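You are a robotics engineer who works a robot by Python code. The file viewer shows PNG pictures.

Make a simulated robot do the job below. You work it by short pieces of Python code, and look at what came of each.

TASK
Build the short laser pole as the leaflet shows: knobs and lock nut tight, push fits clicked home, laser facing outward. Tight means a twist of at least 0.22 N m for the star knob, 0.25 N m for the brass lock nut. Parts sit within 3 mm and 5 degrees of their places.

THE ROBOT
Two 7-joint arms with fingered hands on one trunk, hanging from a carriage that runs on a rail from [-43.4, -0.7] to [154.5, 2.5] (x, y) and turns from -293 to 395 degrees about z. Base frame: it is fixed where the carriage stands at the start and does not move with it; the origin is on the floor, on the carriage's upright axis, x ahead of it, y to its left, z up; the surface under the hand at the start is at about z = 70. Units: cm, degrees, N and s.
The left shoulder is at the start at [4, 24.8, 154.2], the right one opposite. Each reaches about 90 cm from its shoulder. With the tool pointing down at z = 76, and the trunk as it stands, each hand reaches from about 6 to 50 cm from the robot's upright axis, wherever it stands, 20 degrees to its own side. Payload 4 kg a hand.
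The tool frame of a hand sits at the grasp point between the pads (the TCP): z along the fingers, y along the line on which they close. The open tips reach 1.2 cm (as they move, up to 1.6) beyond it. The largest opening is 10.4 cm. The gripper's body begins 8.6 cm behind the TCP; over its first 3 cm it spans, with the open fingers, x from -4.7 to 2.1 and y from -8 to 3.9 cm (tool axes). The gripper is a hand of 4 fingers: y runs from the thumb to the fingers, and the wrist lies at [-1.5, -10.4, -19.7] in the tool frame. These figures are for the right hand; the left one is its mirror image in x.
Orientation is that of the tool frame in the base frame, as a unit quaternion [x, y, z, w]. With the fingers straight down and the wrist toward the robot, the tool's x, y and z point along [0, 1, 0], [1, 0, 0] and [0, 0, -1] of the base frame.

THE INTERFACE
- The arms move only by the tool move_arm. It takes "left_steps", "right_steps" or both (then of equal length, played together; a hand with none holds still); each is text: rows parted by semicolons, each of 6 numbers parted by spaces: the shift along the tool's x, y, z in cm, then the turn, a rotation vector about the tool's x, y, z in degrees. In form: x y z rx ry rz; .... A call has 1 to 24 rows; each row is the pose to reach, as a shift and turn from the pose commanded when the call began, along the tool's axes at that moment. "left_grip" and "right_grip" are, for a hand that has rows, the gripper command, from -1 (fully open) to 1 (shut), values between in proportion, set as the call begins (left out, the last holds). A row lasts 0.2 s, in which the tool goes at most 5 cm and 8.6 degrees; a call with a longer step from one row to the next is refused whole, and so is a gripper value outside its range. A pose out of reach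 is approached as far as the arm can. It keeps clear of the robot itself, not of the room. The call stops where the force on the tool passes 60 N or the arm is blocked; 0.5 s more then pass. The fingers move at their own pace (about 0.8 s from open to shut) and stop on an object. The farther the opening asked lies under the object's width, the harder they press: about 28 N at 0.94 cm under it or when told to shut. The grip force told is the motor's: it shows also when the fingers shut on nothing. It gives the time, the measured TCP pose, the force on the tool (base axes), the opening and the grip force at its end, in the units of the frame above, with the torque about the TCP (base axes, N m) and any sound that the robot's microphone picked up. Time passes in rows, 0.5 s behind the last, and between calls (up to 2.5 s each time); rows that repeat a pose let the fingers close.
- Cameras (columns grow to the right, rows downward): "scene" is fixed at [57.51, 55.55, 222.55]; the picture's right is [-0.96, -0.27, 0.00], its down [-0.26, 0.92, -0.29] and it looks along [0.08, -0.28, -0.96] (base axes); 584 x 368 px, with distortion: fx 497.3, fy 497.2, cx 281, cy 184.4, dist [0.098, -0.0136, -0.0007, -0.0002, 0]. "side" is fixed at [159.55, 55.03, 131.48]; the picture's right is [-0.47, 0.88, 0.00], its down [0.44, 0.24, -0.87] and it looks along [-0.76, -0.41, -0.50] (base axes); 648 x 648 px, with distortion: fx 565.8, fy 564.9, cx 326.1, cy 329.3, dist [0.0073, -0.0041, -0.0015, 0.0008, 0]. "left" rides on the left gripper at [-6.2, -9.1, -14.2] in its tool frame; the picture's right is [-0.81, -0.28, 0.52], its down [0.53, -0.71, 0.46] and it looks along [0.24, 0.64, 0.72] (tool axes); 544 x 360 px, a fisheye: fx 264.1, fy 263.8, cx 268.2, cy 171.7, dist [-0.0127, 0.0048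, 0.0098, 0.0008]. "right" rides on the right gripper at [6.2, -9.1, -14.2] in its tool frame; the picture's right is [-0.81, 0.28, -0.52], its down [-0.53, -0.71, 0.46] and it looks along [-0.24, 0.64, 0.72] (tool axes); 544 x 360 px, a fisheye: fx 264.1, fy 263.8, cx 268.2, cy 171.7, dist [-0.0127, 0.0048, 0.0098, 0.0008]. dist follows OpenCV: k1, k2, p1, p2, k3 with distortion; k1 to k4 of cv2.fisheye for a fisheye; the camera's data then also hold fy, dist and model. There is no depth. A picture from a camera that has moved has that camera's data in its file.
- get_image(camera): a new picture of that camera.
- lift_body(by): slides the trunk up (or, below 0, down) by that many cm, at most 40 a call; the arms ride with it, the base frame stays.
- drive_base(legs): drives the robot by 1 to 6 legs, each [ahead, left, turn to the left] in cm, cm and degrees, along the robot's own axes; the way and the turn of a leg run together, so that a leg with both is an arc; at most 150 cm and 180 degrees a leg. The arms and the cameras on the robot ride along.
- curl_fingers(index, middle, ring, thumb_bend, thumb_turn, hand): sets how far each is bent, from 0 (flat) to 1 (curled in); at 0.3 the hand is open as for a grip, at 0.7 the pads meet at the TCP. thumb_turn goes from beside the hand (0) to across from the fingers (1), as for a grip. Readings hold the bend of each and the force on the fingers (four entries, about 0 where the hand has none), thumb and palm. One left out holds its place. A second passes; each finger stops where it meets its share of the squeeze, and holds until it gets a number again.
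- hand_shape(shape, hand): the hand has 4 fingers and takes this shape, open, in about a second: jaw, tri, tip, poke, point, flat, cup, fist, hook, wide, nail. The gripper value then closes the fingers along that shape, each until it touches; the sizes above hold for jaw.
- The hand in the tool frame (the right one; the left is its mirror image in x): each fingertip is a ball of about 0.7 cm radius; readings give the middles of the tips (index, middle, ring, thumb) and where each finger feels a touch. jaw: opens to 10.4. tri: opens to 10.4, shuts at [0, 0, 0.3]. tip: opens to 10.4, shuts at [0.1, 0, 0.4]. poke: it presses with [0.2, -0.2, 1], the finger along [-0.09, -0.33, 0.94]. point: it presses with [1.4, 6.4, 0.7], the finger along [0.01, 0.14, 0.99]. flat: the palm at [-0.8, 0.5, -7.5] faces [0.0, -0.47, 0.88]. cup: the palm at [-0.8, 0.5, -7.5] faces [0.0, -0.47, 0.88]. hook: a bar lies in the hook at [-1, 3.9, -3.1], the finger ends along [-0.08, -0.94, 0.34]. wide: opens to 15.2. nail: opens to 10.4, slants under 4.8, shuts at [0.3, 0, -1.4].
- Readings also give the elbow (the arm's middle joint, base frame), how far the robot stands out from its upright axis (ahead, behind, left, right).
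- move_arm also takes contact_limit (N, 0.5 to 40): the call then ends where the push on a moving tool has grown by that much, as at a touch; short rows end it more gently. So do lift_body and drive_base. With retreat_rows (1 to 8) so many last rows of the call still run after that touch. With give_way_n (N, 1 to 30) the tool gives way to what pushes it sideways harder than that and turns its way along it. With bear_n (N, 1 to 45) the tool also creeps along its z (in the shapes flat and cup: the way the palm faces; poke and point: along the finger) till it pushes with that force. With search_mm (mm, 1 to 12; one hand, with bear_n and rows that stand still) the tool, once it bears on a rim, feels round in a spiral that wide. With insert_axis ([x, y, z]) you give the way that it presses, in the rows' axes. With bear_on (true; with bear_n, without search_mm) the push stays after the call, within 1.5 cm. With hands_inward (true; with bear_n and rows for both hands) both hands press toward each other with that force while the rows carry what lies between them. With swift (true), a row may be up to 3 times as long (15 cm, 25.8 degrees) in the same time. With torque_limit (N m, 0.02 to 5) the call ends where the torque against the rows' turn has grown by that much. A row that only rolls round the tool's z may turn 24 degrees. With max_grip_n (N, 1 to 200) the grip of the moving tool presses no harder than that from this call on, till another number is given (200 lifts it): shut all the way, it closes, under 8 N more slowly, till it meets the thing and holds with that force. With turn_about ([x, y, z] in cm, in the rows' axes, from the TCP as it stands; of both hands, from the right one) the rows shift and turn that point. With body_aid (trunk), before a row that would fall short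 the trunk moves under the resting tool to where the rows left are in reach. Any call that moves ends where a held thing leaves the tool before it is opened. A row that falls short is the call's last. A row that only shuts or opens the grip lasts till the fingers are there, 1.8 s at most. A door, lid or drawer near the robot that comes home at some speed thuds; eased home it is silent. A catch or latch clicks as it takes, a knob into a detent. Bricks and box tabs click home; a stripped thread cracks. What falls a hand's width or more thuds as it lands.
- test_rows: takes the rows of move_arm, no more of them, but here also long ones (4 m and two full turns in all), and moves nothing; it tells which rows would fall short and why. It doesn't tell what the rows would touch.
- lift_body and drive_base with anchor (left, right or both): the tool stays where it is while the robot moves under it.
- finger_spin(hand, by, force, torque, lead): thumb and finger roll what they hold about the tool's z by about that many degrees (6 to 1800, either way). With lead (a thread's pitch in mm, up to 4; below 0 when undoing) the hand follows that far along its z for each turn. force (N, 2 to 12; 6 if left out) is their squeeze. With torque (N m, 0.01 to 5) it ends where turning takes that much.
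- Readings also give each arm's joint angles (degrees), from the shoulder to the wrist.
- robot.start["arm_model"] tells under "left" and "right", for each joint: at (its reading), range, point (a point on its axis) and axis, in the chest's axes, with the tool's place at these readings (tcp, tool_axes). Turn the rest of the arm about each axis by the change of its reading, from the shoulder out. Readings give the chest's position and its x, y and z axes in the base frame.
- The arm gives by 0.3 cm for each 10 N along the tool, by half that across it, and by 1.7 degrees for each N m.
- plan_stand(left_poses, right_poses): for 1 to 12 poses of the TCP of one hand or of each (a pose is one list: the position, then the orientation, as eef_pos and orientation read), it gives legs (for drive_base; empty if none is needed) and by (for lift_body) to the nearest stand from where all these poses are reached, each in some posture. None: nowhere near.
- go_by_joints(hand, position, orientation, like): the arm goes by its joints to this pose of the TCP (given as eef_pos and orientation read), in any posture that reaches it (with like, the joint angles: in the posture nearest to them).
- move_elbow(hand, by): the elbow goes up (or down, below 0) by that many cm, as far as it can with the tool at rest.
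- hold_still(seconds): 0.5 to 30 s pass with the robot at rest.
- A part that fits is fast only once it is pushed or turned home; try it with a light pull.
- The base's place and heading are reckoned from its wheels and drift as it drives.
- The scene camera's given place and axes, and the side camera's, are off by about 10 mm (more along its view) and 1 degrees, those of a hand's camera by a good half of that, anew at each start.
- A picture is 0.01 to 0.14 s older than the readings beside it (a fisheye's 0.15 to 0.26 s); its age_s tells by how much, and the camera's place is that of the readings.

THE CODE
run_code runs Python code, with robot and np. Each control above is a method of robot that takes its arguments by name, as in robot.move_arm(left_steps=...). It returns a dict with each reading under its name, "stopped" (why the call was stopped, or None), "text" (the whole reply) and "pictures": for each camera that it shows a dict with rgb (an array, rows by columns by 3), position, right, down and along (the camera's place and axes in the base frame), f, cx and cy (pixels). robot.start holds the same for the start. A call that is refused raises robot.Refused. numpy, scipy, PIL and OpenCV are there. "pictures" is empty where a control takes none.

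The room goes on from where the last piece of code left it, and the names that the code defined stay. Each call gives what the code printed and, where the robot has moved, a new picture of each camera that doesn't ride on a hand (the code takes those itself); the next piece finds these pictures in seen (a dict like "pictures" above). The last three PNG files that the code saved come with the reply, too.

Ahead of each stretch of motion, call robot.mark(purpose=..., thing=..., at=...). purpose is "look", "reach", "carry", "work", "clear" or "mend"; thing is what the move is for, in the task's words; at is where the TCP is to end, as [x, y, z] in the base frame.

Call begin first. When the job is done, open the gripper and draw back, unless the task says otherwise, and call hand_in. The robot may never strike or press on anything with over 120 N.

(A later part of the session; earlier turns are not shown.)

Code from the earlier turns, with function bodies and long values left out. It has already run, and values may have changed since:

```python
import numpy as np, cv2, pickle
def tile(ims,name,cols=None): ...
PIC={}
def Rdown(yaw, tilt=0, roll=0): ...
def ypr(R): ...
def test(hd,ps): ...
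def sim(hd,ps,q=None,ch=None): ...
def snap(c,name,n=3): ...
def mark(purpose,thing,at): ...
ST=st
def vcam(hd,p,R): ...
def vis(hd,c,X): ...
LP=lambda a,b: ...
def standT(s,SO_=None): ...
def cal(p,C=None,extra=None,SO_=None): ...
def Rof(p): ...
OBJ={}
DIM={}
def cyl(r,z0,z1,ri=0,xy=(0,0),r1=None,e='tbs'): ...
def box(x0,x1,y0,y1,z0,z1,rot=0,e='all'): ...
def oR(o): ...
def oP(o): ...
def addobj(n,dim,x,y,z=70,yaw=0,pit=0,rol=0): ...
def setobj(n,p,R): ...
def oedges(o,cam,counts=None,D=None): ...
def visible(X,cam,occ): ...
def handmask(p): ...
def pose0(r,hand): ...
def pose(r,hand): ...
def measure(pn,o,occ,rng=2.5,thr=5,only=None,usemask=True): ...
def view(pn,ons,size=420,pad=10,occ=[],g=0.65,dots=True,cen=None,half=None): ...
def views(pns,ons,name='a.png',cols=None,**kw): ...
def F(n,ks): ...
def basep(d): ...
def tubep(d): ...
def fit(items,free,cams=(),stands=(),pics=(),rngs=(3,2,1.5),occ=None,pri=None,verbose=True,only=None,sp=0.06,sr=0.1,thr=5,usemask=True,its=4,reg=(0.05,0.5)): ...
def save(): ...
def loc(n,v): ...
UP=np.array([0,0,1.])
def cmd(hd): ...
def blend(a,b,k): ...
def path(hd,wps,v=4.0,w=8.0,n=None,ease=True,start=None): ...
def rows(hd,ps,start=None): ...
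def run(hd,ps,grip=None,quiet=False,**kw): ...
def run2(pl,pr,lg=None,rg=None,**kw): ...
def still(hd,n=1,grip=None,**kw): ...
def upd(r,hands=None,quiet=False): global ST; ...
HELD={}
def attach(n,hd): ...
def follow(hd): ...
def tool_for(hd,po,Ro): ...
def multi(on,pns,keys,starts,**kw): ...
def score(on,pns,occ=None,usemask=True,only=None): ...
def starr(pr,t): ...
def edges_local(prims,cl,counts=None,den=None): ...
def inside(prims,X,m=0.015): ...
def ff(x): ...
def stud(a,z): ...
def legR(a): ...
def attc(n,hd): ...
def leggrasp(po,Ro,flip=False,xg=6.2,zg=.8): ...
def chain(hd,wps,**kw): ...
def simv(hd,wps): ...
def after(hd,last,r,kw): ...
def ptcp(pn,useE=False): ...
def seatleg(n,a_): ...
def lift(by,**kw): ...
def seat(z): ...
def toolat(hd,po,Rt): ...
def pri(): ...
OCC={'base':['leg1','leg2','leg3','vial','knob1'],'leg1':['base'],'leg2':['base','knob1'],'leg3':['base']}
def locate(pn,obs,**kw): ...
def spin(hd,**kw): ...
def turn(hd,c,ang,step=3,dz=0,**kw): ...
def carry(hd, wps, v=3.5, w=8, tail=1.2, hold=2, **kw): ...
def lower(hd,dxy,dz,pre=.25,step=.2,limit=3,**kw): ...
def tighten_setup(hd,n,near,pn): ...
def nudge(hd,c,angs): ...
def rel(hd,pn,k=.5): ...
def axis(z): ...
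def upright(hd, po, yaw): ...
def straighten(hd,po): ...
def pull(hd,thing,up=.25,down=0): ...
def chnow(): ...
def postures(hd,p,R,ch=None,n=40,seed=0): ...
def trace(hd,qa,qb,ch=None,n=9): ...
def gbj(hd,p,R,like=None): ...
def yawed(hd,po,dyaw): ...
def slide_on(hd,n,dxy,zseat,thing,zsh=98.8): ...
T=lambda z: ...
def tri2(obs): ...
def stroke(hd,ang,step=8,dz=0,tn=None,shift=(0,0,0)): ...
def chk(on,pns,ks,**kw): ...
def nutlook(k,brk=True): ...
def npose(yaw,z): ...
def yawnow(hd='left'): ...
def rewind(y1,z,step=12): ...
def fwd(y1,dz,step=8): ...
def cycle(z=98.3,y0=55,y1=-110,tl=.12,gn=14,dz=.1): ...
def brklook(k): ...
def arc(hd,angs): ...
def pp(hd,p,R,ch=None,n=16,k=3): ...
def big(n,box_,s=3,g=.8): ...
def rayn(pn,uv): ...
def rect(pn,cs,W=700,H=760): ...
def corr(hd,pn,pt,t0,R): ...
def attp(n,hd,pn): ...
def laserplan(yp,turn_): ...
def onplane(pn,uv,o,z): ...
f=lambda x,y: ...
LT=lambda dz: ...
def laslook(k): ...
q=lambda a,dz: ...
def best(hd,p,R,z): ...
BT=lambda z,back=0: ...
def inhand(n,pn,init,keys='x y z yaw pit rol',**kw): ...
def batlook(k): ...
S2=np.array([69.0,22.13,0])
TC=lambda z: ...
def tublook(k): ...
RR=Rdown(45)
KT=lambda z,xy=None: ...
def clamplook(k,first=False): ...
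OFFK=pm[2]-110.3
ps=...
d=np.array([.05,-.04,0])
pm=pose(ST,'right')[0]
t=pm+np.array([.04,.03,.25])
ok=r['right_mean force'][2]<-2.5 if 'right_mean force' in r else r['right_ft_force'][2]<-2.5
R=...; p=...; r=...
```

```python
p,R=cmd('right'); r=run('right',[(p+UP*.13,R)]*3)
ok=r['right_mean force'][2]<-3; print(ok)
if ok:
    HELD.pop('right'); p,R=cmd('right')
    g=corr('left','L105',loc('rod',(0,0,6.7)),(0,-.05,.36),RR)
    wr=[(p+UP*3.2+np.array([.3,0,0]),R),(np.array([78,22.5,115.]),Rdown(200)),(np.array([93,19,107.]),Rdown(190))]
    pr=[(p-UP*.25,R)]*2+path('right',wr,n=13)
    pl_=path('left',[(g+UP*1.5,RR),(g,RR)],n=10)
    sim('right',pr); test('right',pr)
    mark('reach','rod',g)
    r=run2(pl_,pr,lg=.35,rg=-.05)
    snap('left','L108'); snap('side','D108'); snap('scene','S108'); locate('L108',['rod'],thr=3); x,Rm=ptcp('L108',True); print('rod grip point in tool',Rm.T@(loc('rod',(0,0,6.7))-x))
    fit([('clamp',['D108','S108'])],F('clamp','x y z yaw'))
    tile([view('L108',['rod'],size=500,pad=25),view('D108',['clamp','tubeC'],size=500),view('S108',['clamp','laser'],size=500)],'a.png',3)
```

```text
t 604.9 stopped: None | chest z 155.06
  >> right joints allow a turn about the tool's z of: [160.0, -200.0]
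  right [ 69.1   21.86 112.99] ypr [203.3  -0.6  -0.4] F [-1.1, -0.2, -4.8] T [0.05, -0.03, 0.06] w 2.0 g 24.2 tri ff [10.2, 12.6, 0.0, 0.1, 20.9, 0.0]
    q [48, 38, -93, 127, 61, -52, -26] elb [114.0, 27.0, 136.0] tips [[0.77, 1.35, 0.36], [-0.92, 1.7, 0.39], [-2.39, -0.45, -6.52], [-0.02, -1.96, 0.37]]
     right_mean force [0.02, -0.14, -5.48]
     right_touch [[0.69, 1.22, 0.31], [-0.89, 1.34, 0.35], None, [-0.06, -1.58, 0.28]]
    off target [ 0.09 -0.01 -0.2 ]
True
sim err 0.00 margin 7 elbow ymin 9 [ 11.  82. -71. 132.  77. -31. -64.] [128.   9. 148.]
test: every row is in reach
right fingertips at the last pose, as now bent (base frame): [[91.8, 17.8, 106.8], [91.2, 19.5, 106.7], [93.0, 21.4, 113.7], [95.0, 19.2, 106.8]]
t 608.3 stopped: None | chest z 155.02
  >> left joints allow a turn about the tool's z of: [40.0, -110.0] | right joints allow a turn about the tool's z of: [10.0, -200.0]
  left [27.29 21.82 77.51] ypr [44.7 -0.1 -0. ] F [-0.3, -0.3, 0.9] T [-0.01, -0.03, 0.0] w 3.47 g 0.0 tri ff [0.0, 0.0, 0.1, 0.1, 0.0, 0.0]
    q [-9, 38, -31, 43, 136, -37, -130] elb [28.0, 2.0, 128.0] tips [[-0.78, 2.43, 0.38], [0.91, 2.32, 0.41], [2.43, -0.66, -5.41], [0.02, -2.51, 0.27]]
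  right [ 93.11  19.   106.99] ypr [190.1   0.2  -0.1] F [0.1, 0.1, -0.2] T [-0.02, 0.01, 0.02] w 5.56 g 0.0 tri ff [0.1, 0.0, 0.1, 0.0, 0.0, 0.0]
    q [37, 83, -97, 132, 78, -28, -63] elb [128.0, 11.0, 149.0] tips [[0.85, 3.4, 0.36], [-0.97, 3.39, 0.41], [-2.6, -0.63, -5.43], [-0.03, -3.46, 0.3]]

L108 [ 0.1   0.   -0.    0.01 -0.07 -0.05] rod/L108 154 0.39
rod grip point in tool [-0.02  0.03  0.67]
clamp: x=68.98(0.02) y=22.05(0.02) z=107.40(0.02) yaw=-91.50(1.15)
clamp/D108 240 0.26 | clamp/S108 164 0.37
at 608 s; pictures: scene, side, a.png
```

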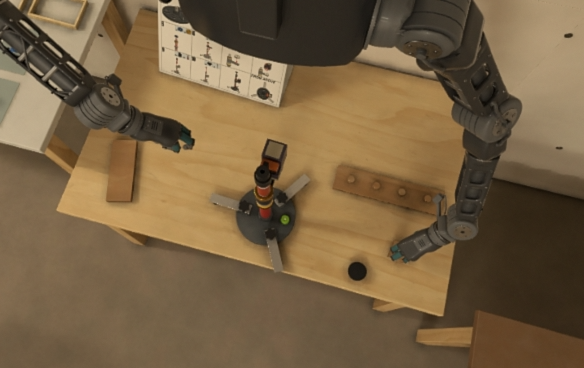

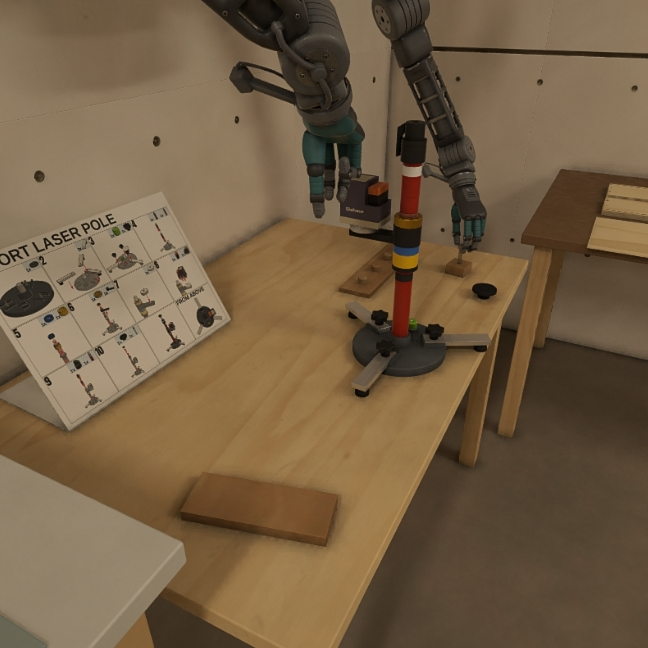

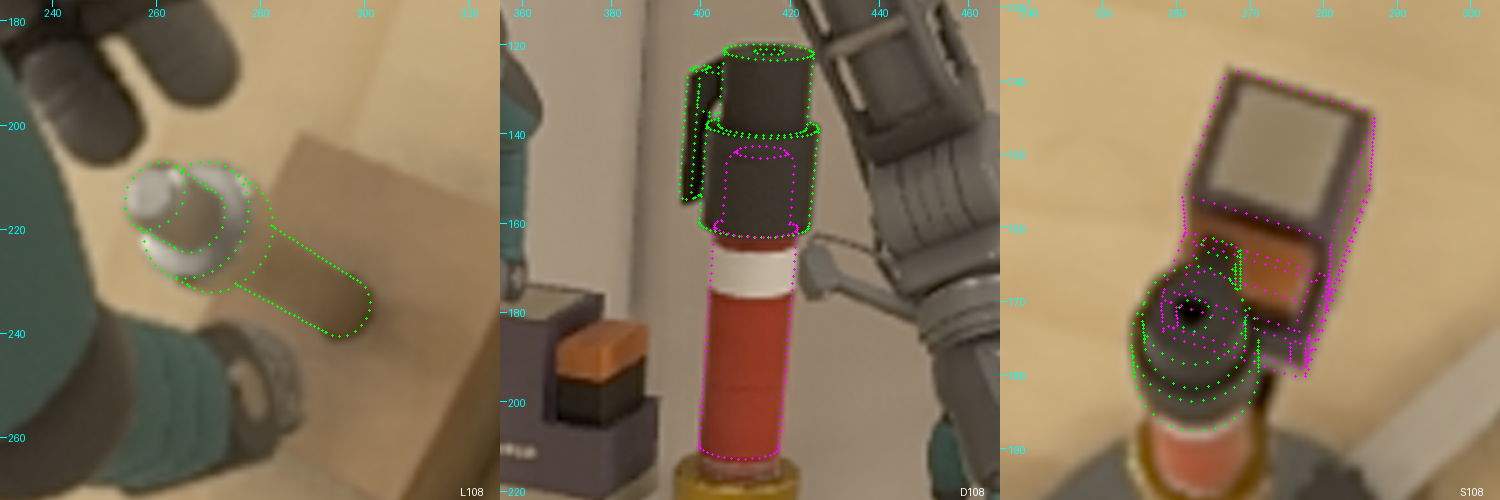

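```python
p,R=cmd('left'); pm=pose(ST,'left')[0]; print(p,pm)
t=p+np.array([.03,.03,-.3])
r=run('left',[(t,R)]*2)
snap('left','L109'); locate('L109',['rod'],thr=3); x,Rm=ptcp('L109',True); e=Rm.T@(loc('rod',(0,0,6.69))-x); print('rod grip point in tool',e)
if abs(e[2]-.35)<.2 and abs(e[0])<.2:
    r=still('left',2,grip=1,max_grip_n=16)
    snap('left','L110'); snap('side','D110'); PIC['L110']['E']=PIC['L109']['E'].copy()
    tile([view('L110',['rod'],size=500,pad=25),view('L110',['rod'],size=500,pad=25,dots=False),view('D110',['rod'],size=500,pad=10)],'a.png',3)
```

```text
[27.3  21.81 77.38] [27.29 21.82 77.51]
t 609.0 stopped: None | chest z 155.02
  >> left joints allow a turn about the tool's z of: [40.0, -110.0]
  left [27.37 21.88 77.19] ypr [44.7 -0.1 -0. ] F [-0.3, -0.6, 0.6] T [-0.04, 0.02, 0.02] w 3.47 g 0.1 tri ff [0.0, 0.0, 0.0, 0.0, 0.0, 0.1]
    q [-8, 38, -30, 41, 136, -37, -131] elb [28.0, 3.0, 128.0] tips [[-0.78, 2.43, 0.38], [0.91, 2.32, 0.41], [2.43, -0.66, -5.41], [0.02, -2.51, 0.27]]
    off target [0.04 0.04 0.11]

L109 [ 0.08  0.03  0.01  0.04 -0.06 -0.04] rod/L109 153 0.44
rod grip point in tool [-0.06 -0.16  0.34]
t 610.8 stopped: None | chest z 155.02
  >> left joints allow a turn about the tool's z of: [40.0, -110.0]
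  left [27.39 21.87 77.17] ypr [44.7 -0.1 -0. ] F [0.4, 0.4, -0.3] T [0.03, -0.01, 0.0] w 0.93 g 11.9 tri ff [7.1, 7.5, 0.0, 0.0, 13.6, 0.1]
    q [-8, 38, -30, 41, 136, -37, -131] elb [28.0, 3.0, 128.0] tips [[-1.0, 0.9, 0.4], [0.85, 0.92, 0.37], [2.53, -0.73, -5.89], [-0.03, -1.56, 0.22]]
     left_mean force [0.08, 0.08, 0.1]
     left_touch [[-0.59, 0.57, 0.45], [0.49, 0.59, 0.33], None, [-0.02, -0.93, 0.17]]
    off target [0.04 0.02 0.05]
at 611 s; pictures: scene, side, a.png
```

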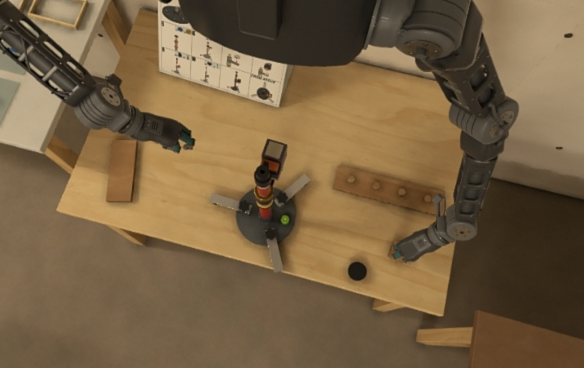

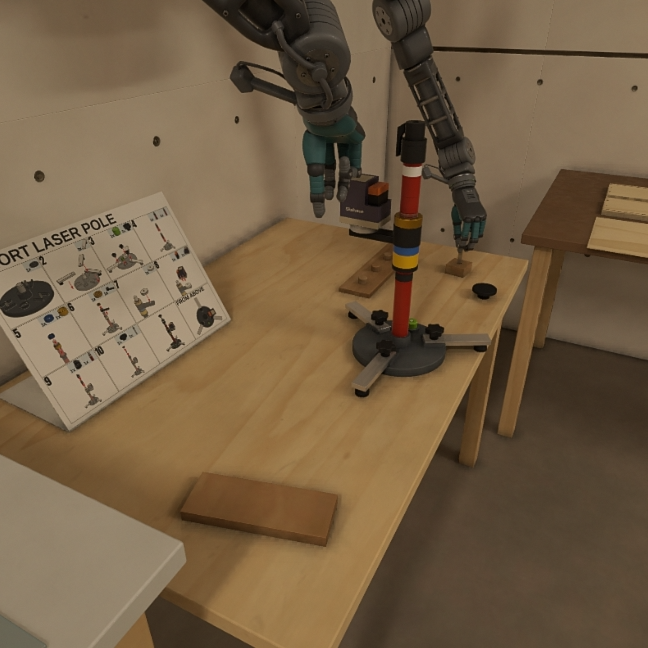

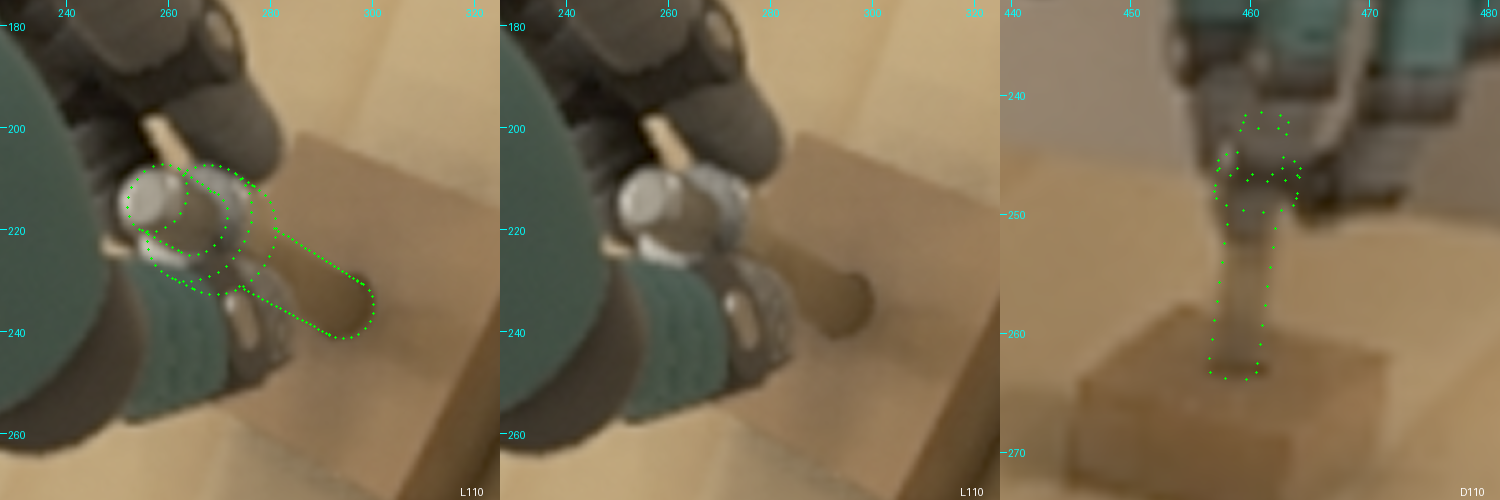

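```python
attp('rod','left','L110'); HR=HELD['left']
p,R=cmd('left'); mark('carry','rod',S2+UP*117.5)
r=run('left',[(p+UP*z,R) for z in (.25,.7,1.3,2.0,2.8,3.6,4.2)])
snap('left','L111',n=5); snap('side','D111',n=5); snap('scene','S111')
x,Rm=ptcp('L111',True); setobj('rod',x+Rm@HR[1],Rm@HR[2]); DIM['rod']['z0']=.3
tile([view('L111',['rod'],size=500,pad=35),view('L111',['rod'],size=500,pad=35,dots=False),view('D111',['rod'],size=500,pad=22),view('D111',['rod'],size=500,pad=22,dots=False)],'a.png',4)
```

```text
in hand rod [-0.04 -0.17  7.01]
t 612.7 stopped: None | chest z 155.02
  >> left joints allow a turn about the tool's z of: [140.0, -360.0]
  left [27.44 21.85 81.16] ypr [44.7 -0.   0.1] F [-0.5, 0.0, 0.0] T [0.01, 0.03, -0.02] w 0.83 g 11.0 tri ff [5.5, 5.5, 0.0, 0.0, 10.2, 0.1]
    q [-17, 46, -30, 59, 136, -31, -122] elb [25.0, -1.0, 132.0] tips [[-1.0, 0.9, 0.4], [0.93, 0.93, 0.34], [2.54, -0.59, -6.52], [0.05, -1.5, 0.35]]
     left_touch [[-0.59, 0.5, 0.41], [0.59, 0.62, 0.36], None, [-0.02, -1.09, 0.24]]
    off target [ 0.07 -0.01 -0.18]
at 613 s; pictures: scene, side, a.png
```

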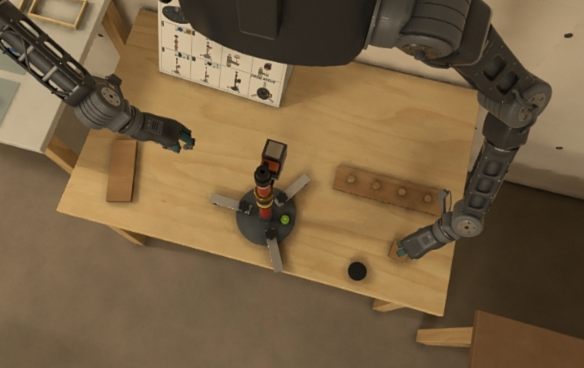

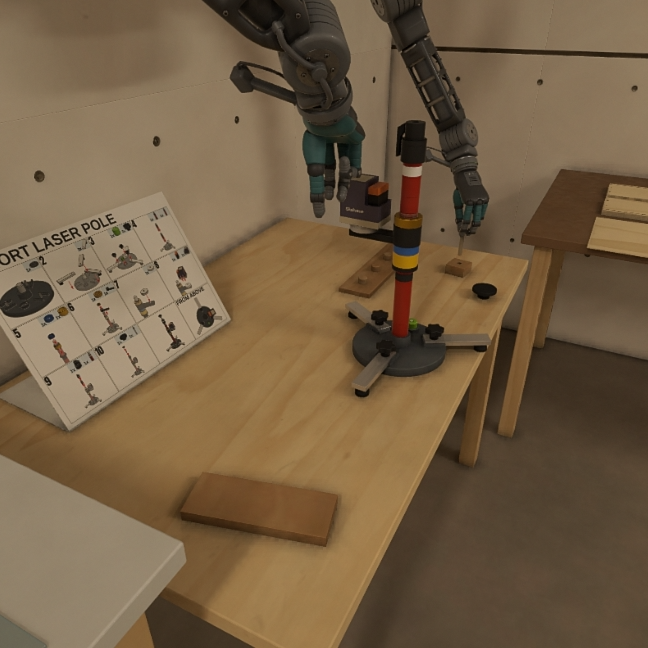

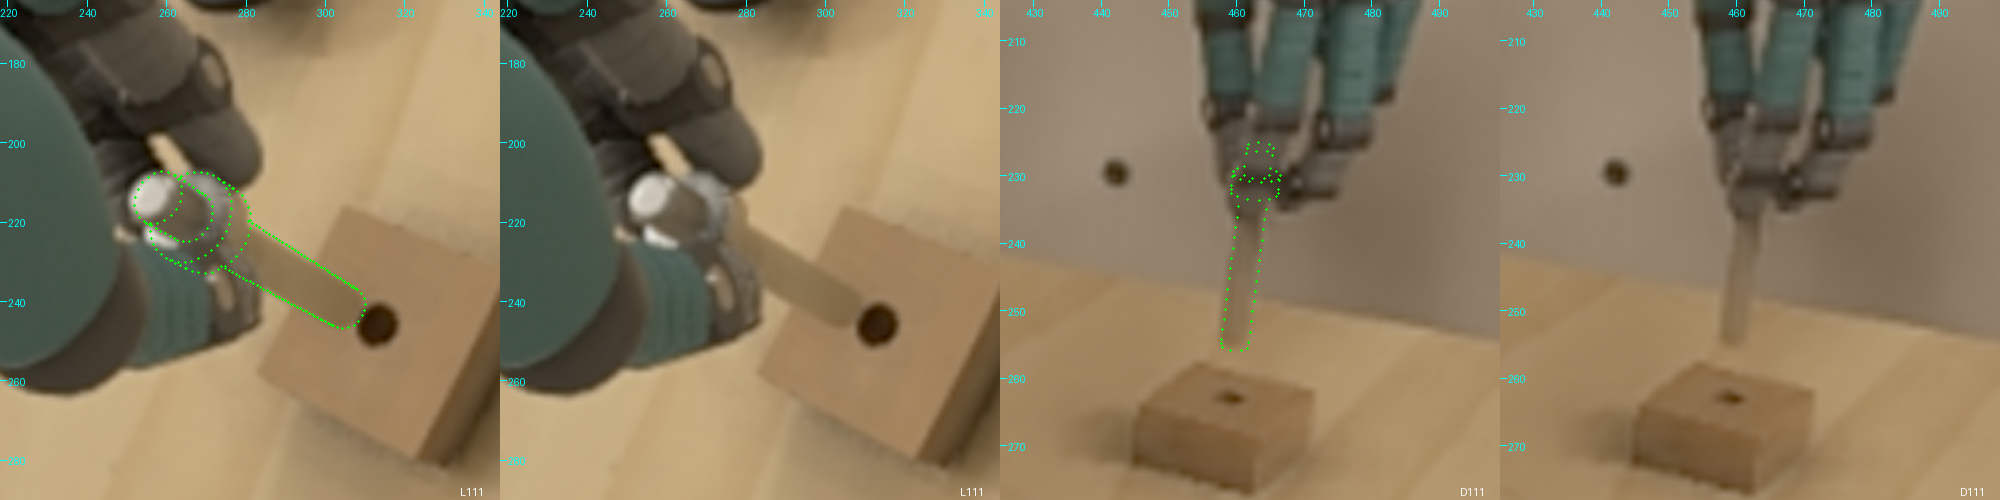

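```python
fit([('rod',['L111','D111'])],F('rod','x y z pit rol')+F('@rod','z0'),thr=3,rngs=(2,1.3))
attp('rod','left','L111'); HR=HELD['left']; print(HR[2][:,2], DIM['rod'])
DIM['rod']['z0']=.4
HOLE=loc('clamp',(0,0,DIM['clamp']['h'])); print(HOLE)
for yw in (-88,-75):
    t=upright('left',HOLE+UP*(.7-.4),yw); p,R=cmd('left')
    ps=carry('left',[(np.array([31,23,90.]),Rdown(35)),(np.array([47,26,110.]),Rdown(-30)),(np.array([62,24,121.]),Rdown(yw+8)),t],v=4,w=8,tail=.9)
    print(len(ps),t[0]); sim('left',ps); test('left',ps[:24])
print([x_[0].round(1).tolist() for x_ in ps[12:]])
```

```text
rod: x=27.08(0.03) y=21.56(0.08) z=74.52(0.24) pit=0.13(0.53) rol=-0.51(1.82)
@rod: z0=0.34(0.31)
rod/L111 92 0.24 | rod/D111 26 0.16
in hand rod [-0.09 -0.31  6.82]
[ 0.    0.01 -1.  ] {'r': 0.4993998887228662, 'c0': 6.339169729689991, 'c1': 7.024617499472306, 'cr': 0.8443762917055507, 'r2': 0.4709030039120616, 'h': 8.046341071721416, 'z0': 0.33777005606186306}
[ 68.9   22.09 113.48]
22 [ 68.97  21.83 120.6 ]
sim err 0.01 margin 16 elbow ymin -4 [ 59.  25. -88. 120.  98. -91. -86.] [ 35.  30. 139.]
test: every row is in reach
left fingertips at the last pose, as now bent (base frame): [[68.0, 21.0, 120.2], [69.9, 21.0, 120.2], [71.4, 22.5, 127.1], [68.9, 23.4, 120.3]]
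21 [ 69.03  21.85 120.6 ]
sim err 0.01 margin 15 elbow ymin -4 [ 54.  29. -83. 122.  94. -88. -76.] [ 33.  28. 138.]
test: every row is in reach
left fingertips at the last pose, as now bent (base frame): [[68.3, 20.8, 120.2], [70.1, 21.3, 120.2], [71.2, 23.1, 127.1], [68.6, 23.4, 120.3]]
[[51.7, 25.7, 114.7], [54.6, 25.3, 117.2], [57.7, 24.8, 119.4], [61.2, 24.2, 120.9], [64.8, 23.2, 121.3], [68.5, 22.0, 121.5], [69.0, 21.9, 120.8], [69.0, 21.9, 120.6], [69.0, 21.9, 120.6]]
at 613 s; pictures: scene, side
```

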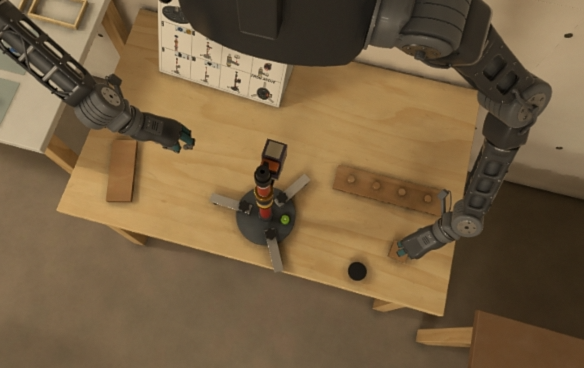

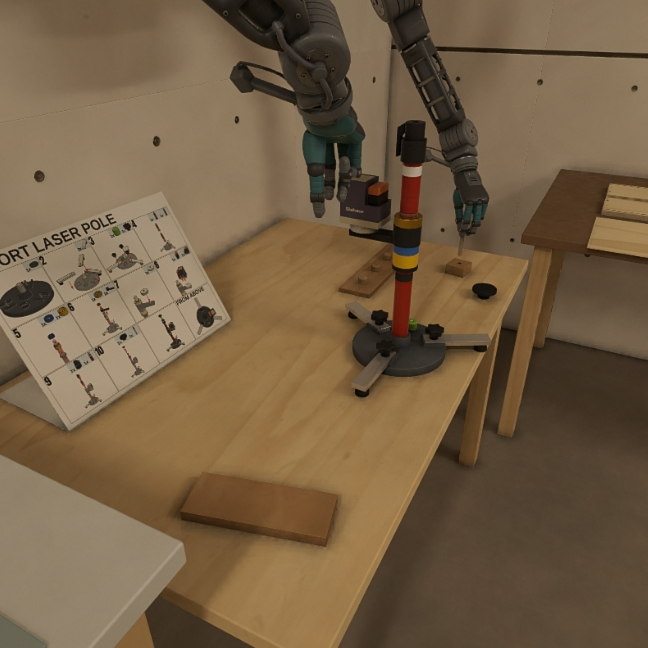

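```python
t=upright('left',HOLE+np.array([.06,-.03,0])+UP*(.8-.4),-85); p,R=cmd('left')
ps=carry('left',[(np.array([31,23,90.]),Rdown(35)),(np.array([47,26,110.]),Rdown(-30)),(np.array([62,24,121.3]),Rdown(-77)),t],v=4,w=8,tail=.9)
r=run('left',ps)
def rodlook(k,ks='x y z pit rol'):
    for c_,n in [('left','L'),('side','D')]: snap(c_,n+str(k),n=6)
    OCC['clamp']=['rod']; OCC['rod']=['clamp']
    locate('L%d'%k,['laser','batt','clamp','brk'])
    x,Rm=ptcp('L%d'%k,True); setobj('rod',x+Rm@HR[1],Rm@HR[2])
    fit([('clamp',['L%d'%k,'D%d'%k])],F('clamp','x y z'),occ=OCC,rngs=(2,1.3))
    fit([('rod',['L%d'%k,'D%d'%k])],F('rod',ks),thr=3,occ=OCC)
    print('foot-hole',loc('rod',(0,0,DIM['rod']['z0']))-loc('clamp',(0,0,DIM['clamp']['h'])))
    ce=loc('clamp',(0,0,8))
    tile([view('L%d'%k,['rod','clamp'],size=600,occ=['rod'],half=50,cen=ce),view('L%d'%k,['rod'],size=600,half=50,cen=ce,dots=False),view('D%d'%k,['rod','clamp'],size=600,half=40,cen=ce)],'a.png',3)
OBJ['clamp'].update(x=68.98,y=22.07,z=107.39,yaw=-91.6,pit=0,rol=0)
rodlook(112)
```

```text
t 617.4 stopped: None | chest z 155.07
  >> left joints allow a turn about the tool's z of: [130.0, -80.0]
  left [ 68.96  21.91 120.61] ypr [275.2   0.1  -0.3] F [-0.2, -0.5, 0.0] T [-0.04, 0.02, -0.01] w 0.83 g 11.0 tri ff [6.9, 7.0, 0.0, 0.1, 9.9, 0.1]
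    q [47, 24, -77, 120, 91, -100, -82] elb [35.0, 27.0, 135.0] tips [[-0.9, 0.8, 0.48], [0.93, 0.93, 0.34], [2.53, -0.39, -6.6], [0.14, -1.47, 0.3]]
     left_touch [[-0.58, 0.53, 0.35], [0.6, 0.61, 0.4], None, [0.12, -1.01, 0.29]]
    off target [-0.08  0.1  -0.09]

L112 [-0.03  0.08  0.08 -0.05  0.08 -0.05] laser/L112 363 0.34 | batt/L112 78 0.47 | clamp/L112 287 0.50 | brk/L112 108 0.34
clamp: x=68.96(0.01) y=22.07(0.01) z=107.41(0.01)
clamp/L112 289 0.50 | clamp/D112 239 0.25
rod: x=69.00(0.03) y=22.06(0.03) z=113.74(0.03) pit=0.23(0.32) rol=-0.74(0.39)
rod/L112 84 0.29 | rod/D112 60 0.19
foot-hole [ 0.04 -0.01  0.64]
at 617 s; pictures: scene, side, a.png
```

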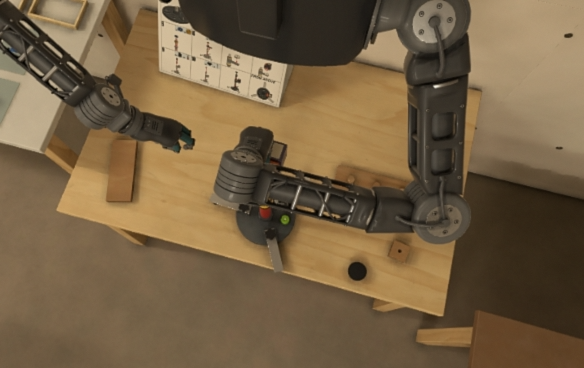

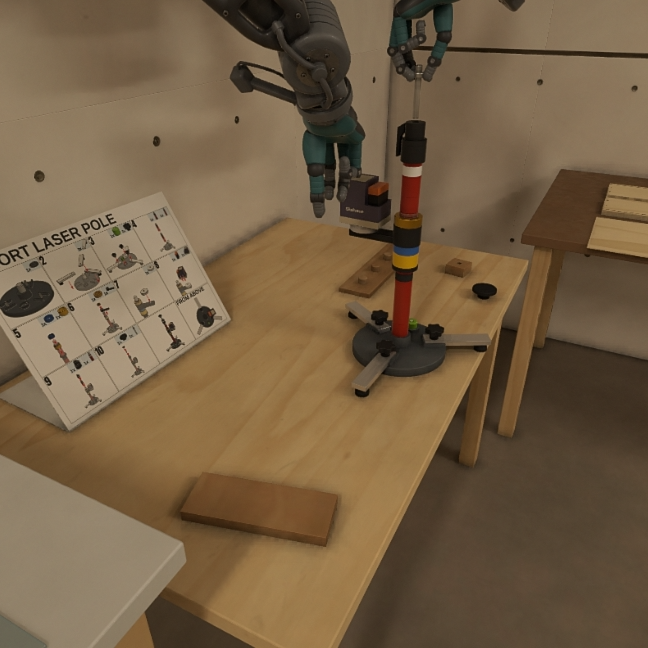

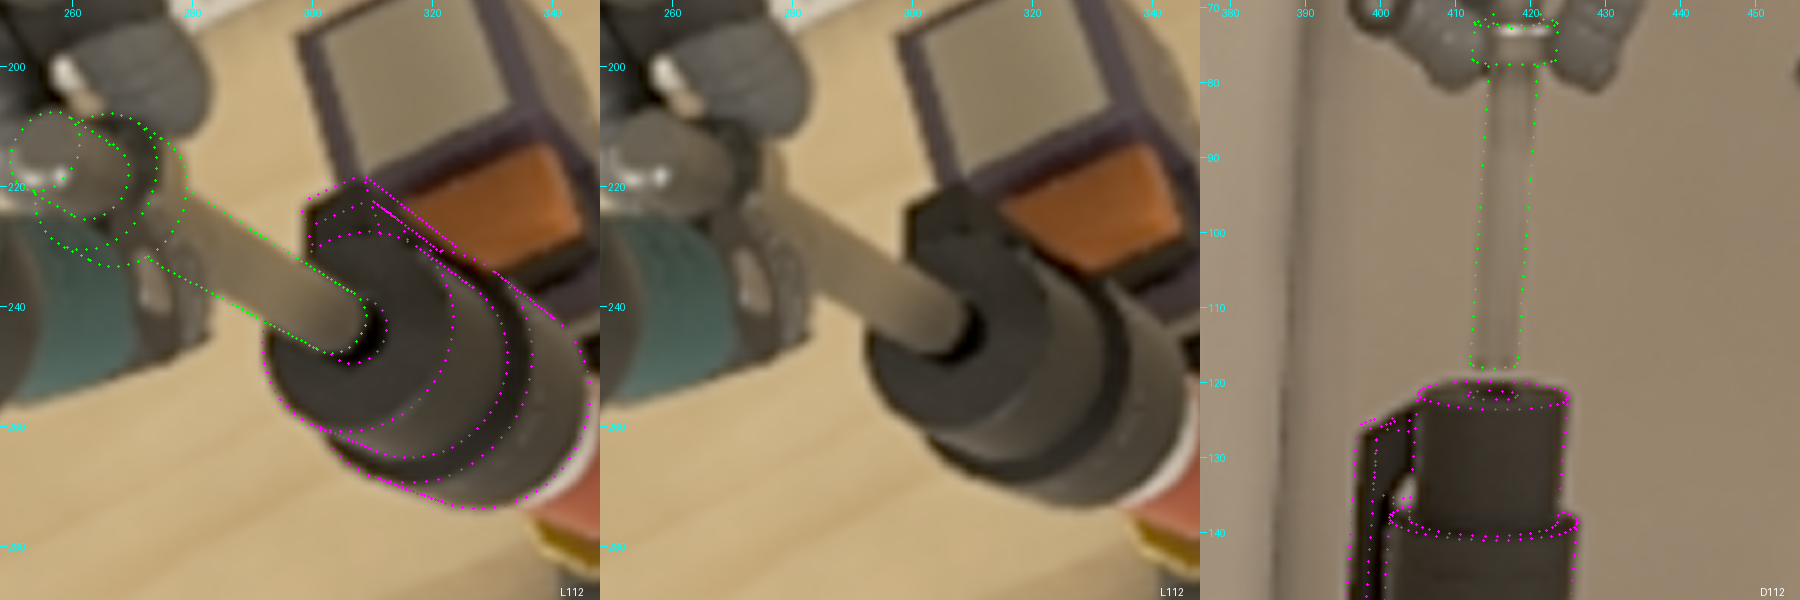

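```python
p,R=cmd('left'); pm=pose(ST,'left')[0]; print(p,pm); ZR0=pm[2]-.64
d=np.array([-.04,.02,0])
ps=[(p+d-UP*z,R) for z in np.r_[.15,.3,.45,.6,.75,.9,1.1,1.3,1.55,1.8,2.05,2.3,2.55,2.75,2.95,3.15,3.35,3.55,3.75,3.95,4.15]]
r=run('left',ps,contact_limit=5)
print('depth',ZR0-pose(r,'left')[0][2])
rodlook(113)
```

```text
[ 69.01  21.85 120.66] [ 68.96  21.91 120.61]
t 621.7 stopped: stopped in row 19 (left hand): the force on the tool changed by as much as was asked; the commanded pose now lies on the row's line, as far along as the tool got | chest z 155.07
  >> left joints allow a turn about the tool's z of: [140.0, -100.0] | stopped in row 19 (left hand): the force on the tool changed by as much as was asked; the commanded pose now lies on the row's line, as far along as the tool got
  left [ 68.97  21.9  117.51] ypr [275.2   0.1  -0.3] F [0.8, 0.0, 1.3] T [-0.01, -0.03, -0.03] w 0.91 g 14.5 tri ff [9.9, 8.9, 0.0, 0.1, 13.3, 0.1]
    q [45, 25, -79, 117, 87, -98, -86] elb [35.0, 26.0, 134.0] tips [[-0.84, 0.98, 0.4], [0.93, 0.93, 0.34], [2.53, -0.39, -6.6], [-0.1, -1.35, 0.24]]
     left_touch [[-0.61, 0.57, 0.36], [0.65, 0.6, 0.42], None, [-0.07, -0.91, 0.21]]
    off target [-0.    0.03  1.  ]
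depth 2.4599999999999937

L113 [-0.04  0.06 -0.01  0.08 -0.03  0.  ] laser/L113 387 0.37 | batt/L113 82 0.38 | clamp/L113 269 0.47 | brk/L113 113 0.39
clamp: x=68.96(0.01) y=22.07(0.01) z=107.40(0.02)
clamp/L113 269 0.50 | clamp/D113 230 0.27
rod: x=68.99(0.07) y=22.12(0.09) z=110.65(0.04) pit=1.05(0.90) rol=-0.53(0.91)
rod/L113 37 0.15 | rod/D113 39 0.21
foot-hole [ 0.02  0.04 -2.43]
at 622 s; pictures: scene, side, a.png
```

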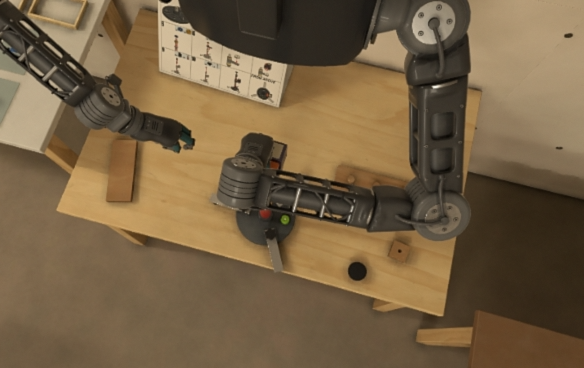

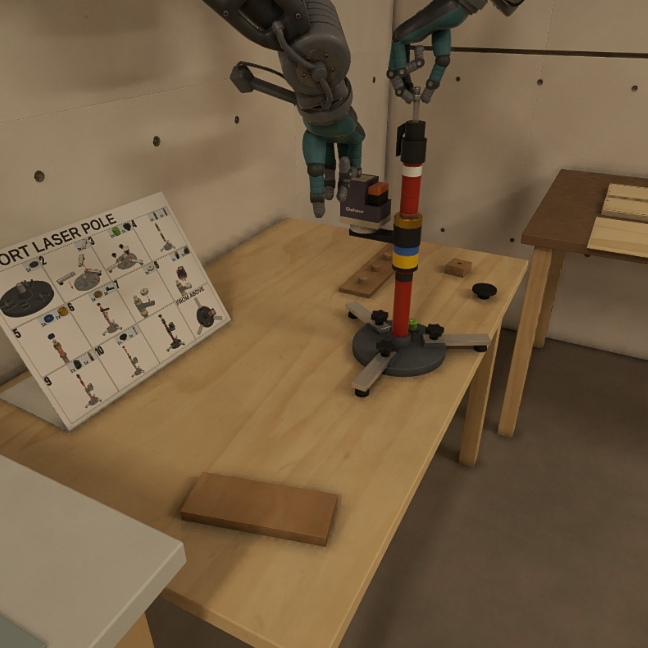

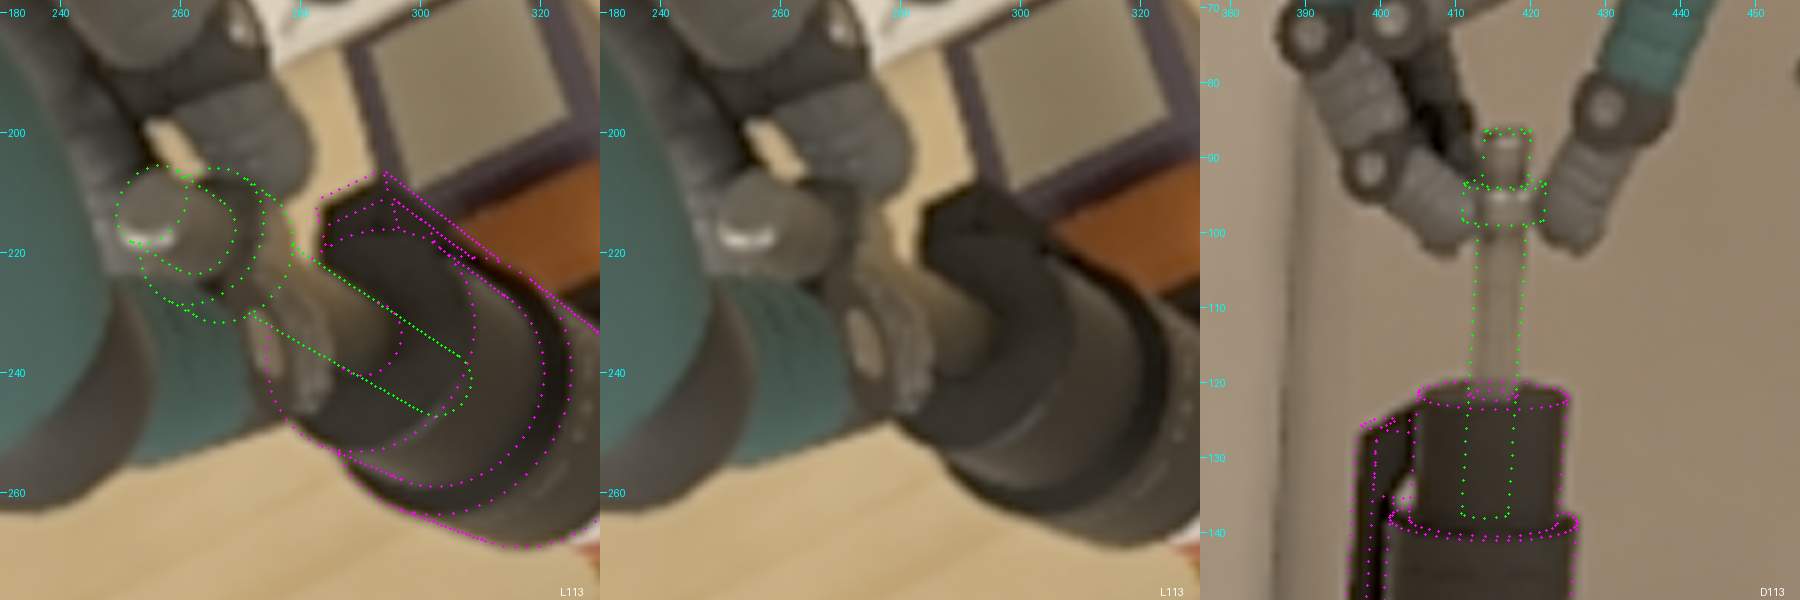

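```python
p,R=cmd('left'); mark('work','rod',p-UP*.3)
r=run('left',[(p-UP*z,R) for z in np.arange(.1,1.3,.09)],contact_limit=15,grip=1,max_grip_n=22)
print('depth',ZR0-pose(r,'left')[0][2])
rodlook(114,'x y z')
```

```text
t 624.8 stopped: None | chest z 155.08
  >> left joints allow a turn about the tool's z of: [140.0, -110.0]
  left [ 69.11  22.03 116.37] ypr [275.    0.3  -0.2] F [0.1, 3.5, 4.2] T [0.08, -0.11, -0.04] w 0.55 g 21.6 tri ff [13.8, 17.7, 0.0, 0.1, 18.9, 0.1]
    q [44, 25, -80, 116, 86, -97, -88] elb [35.0, 26.0, 133.0] tips [[-0.95, 0.23, 0.23], [0.94, 0.28, 0.18], [2.53, -0.39, -6.6], [-0.32, -0.47, 0.03]]
     left_touch [[-0.59, 0.72, -0.43], [0.61, 0.3, 0.36], None, [-0.13, -0.22, -0.04]]
    off target [0.14 0.13 0.13]
depth 3.5999999999999943

L114 [-0.04  0.12  0.03 -0.02 -0.05 -0.01] laser/L114 378 0.30 | batt/L114 88 0.39 | clamp/L114 249 0.51 | brk/L114 112 0.36
clamp: x=68.99(0.01) y=22.03(0.01) z=107.40(0.02)
clamp/L114 250 0.46 | clamp/D114 227 0.33
rod: x=69.09(0.04) y=21.91(0.04) z=109.70(2.00)
rod/L114 13 0.16 | rod/D114 14 0.17
foot-hole [ 0.1  -0.13 -3.38]
at 625 s; pictures: scene, side, a.png
```

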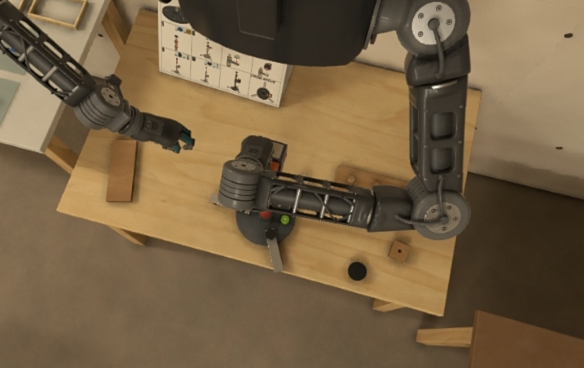

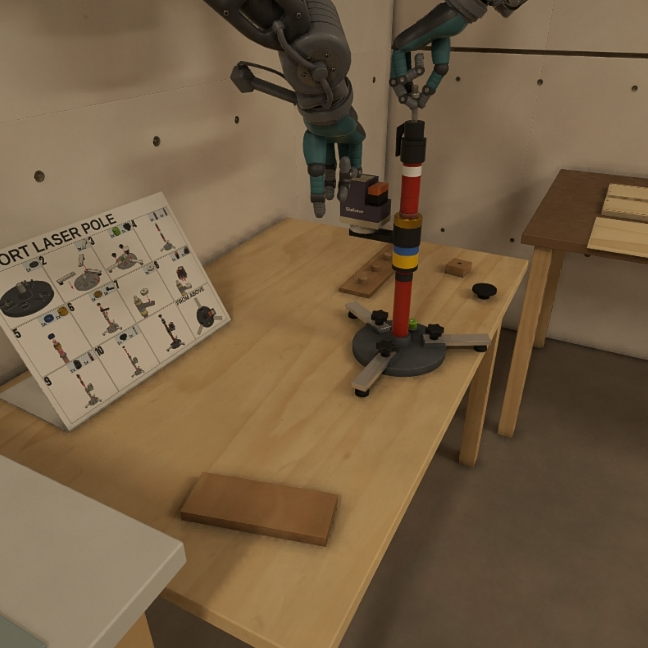

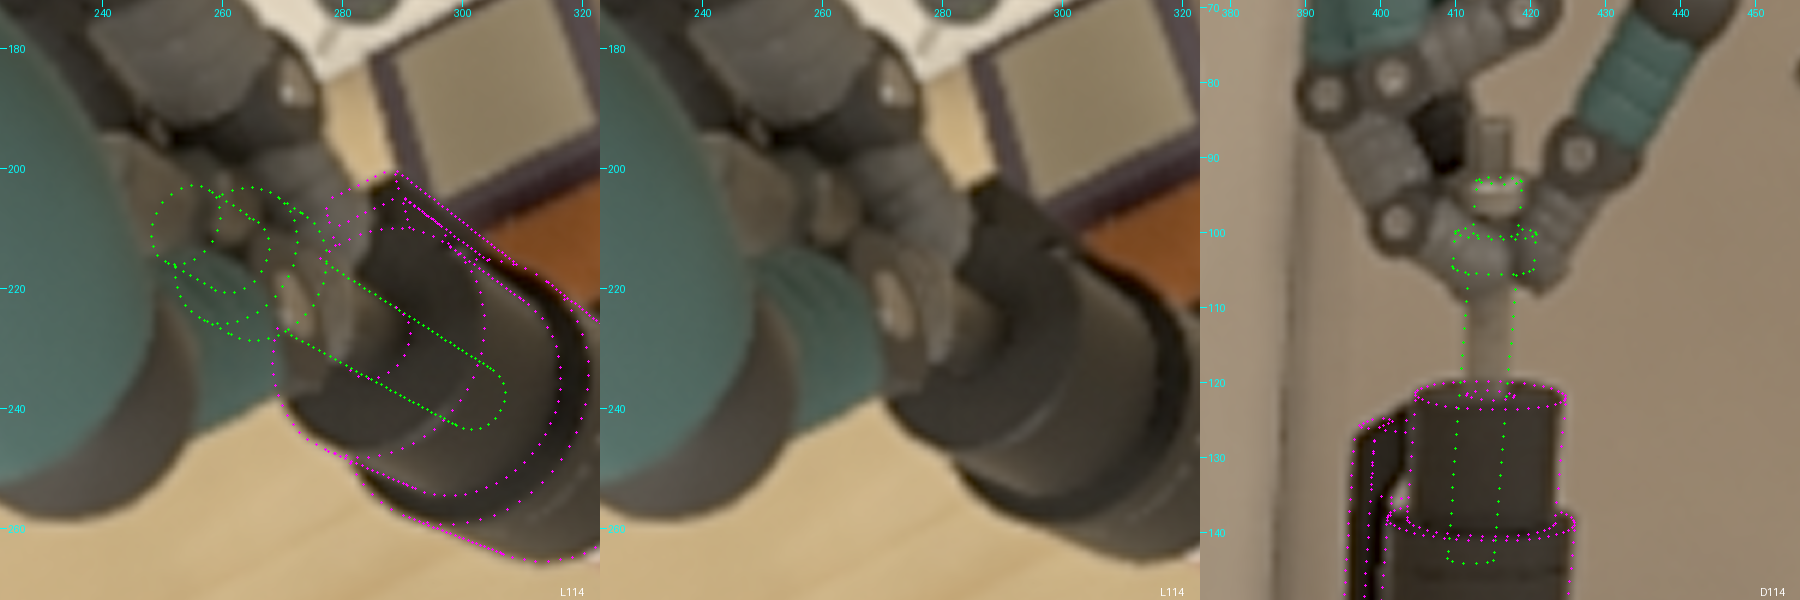

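```python
p,R=cmd('left'); t=np.array([68.99,21.93,118.35]); mark('mend','rod',t)
r=run('left',[(p,R),(p+np.array([-.05,0,.1]),R),((p+t)/2,R),(t,R),(t,R)],grip=.42)
snap('left','L115',n=6); snap('side','D115',n=6)
OBJ['rod'].update(x=68.98,y=22.07,z=110.62,pit=0,rol=0)
locate('L115',['laser','batt','clamp','brk'])
fit([('clamp',['L115','D115'])],F('clamp','x y z'),occ=OCC,rngs=(2,1.3))
fit([('rod',['L115','D115'])],F('rod','x y z'),thr=3,occ=OCC)
print('foot-hole',loc('rod',(0,0,DIM['rod']['z0']))-loc('clamp',(0,0,DIM['clamp']['h'])))
x,Rm=ptcp('L115',True); print('collar top in tool',Rm.T@(loc('rod',(0,0,7.02))-x))
ce=loc('clamp',(0,0,9))
tile([view('L115',['rod','clamp'],size=600,occ=['rod','clamp'],half=50,cen=ce),view('D115',['rod','clamp'],size=600,half=30,cen=ce,occ=['clamp']),view('D115',['rod','clamp'],size=600,half=30,cen=ce,dots=False)],'a.png',3)
```

```text
t 627.5 stopped: None | chest z 155.07
  >> left joints allow a turn about the tool's z of: [130.0, -90.0]
  left [ 68.98  21.92 118.46] ypr [275.    0.2  -0.6] F [0.1, -0.4, 0.3] T [0.0, -0.02, 0.01] w 3.14 g 0.0 tri ff [0.0, 0.0, 0.1, 0.0, 0.1, 0.1]
    q [45, 25, -78, 118, 88, -99, -85] elb [35.0, 26.0, 134.0] tips [[-0.89, 2.26, 0.46], [0.88, 2.27, 0.39], [2.44, -0.67, -5.5], [-0.01, -2.21, 0.31]]
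    off target [-0.01 -0.01  0.11]

L115 [-0.08 -0.06 -0.18  0.03 -0.06  0.03] laser/L115 361 0.38 | batt/L115 87 0.40 | clamp/L115 256 0.58 | brk/L115 113 0.55
clamp: x=69.03(0.01) y=22.06(0.01) z=107.43(0.02)
clamp/L115 263 0.43 | clamp/D115 230 0.30
rod: x=69.04(0.02) y=21.97(0.02) z=110.70(0.03)
rod/L115 118 0.31 | rod/D115 80 0.45
foot-hole [ 0.01 -0.09 -2.42]
collar top in tool [ 0.25 -0.08  0.55]
at 628 s; pictures: scene, side, a.png
```

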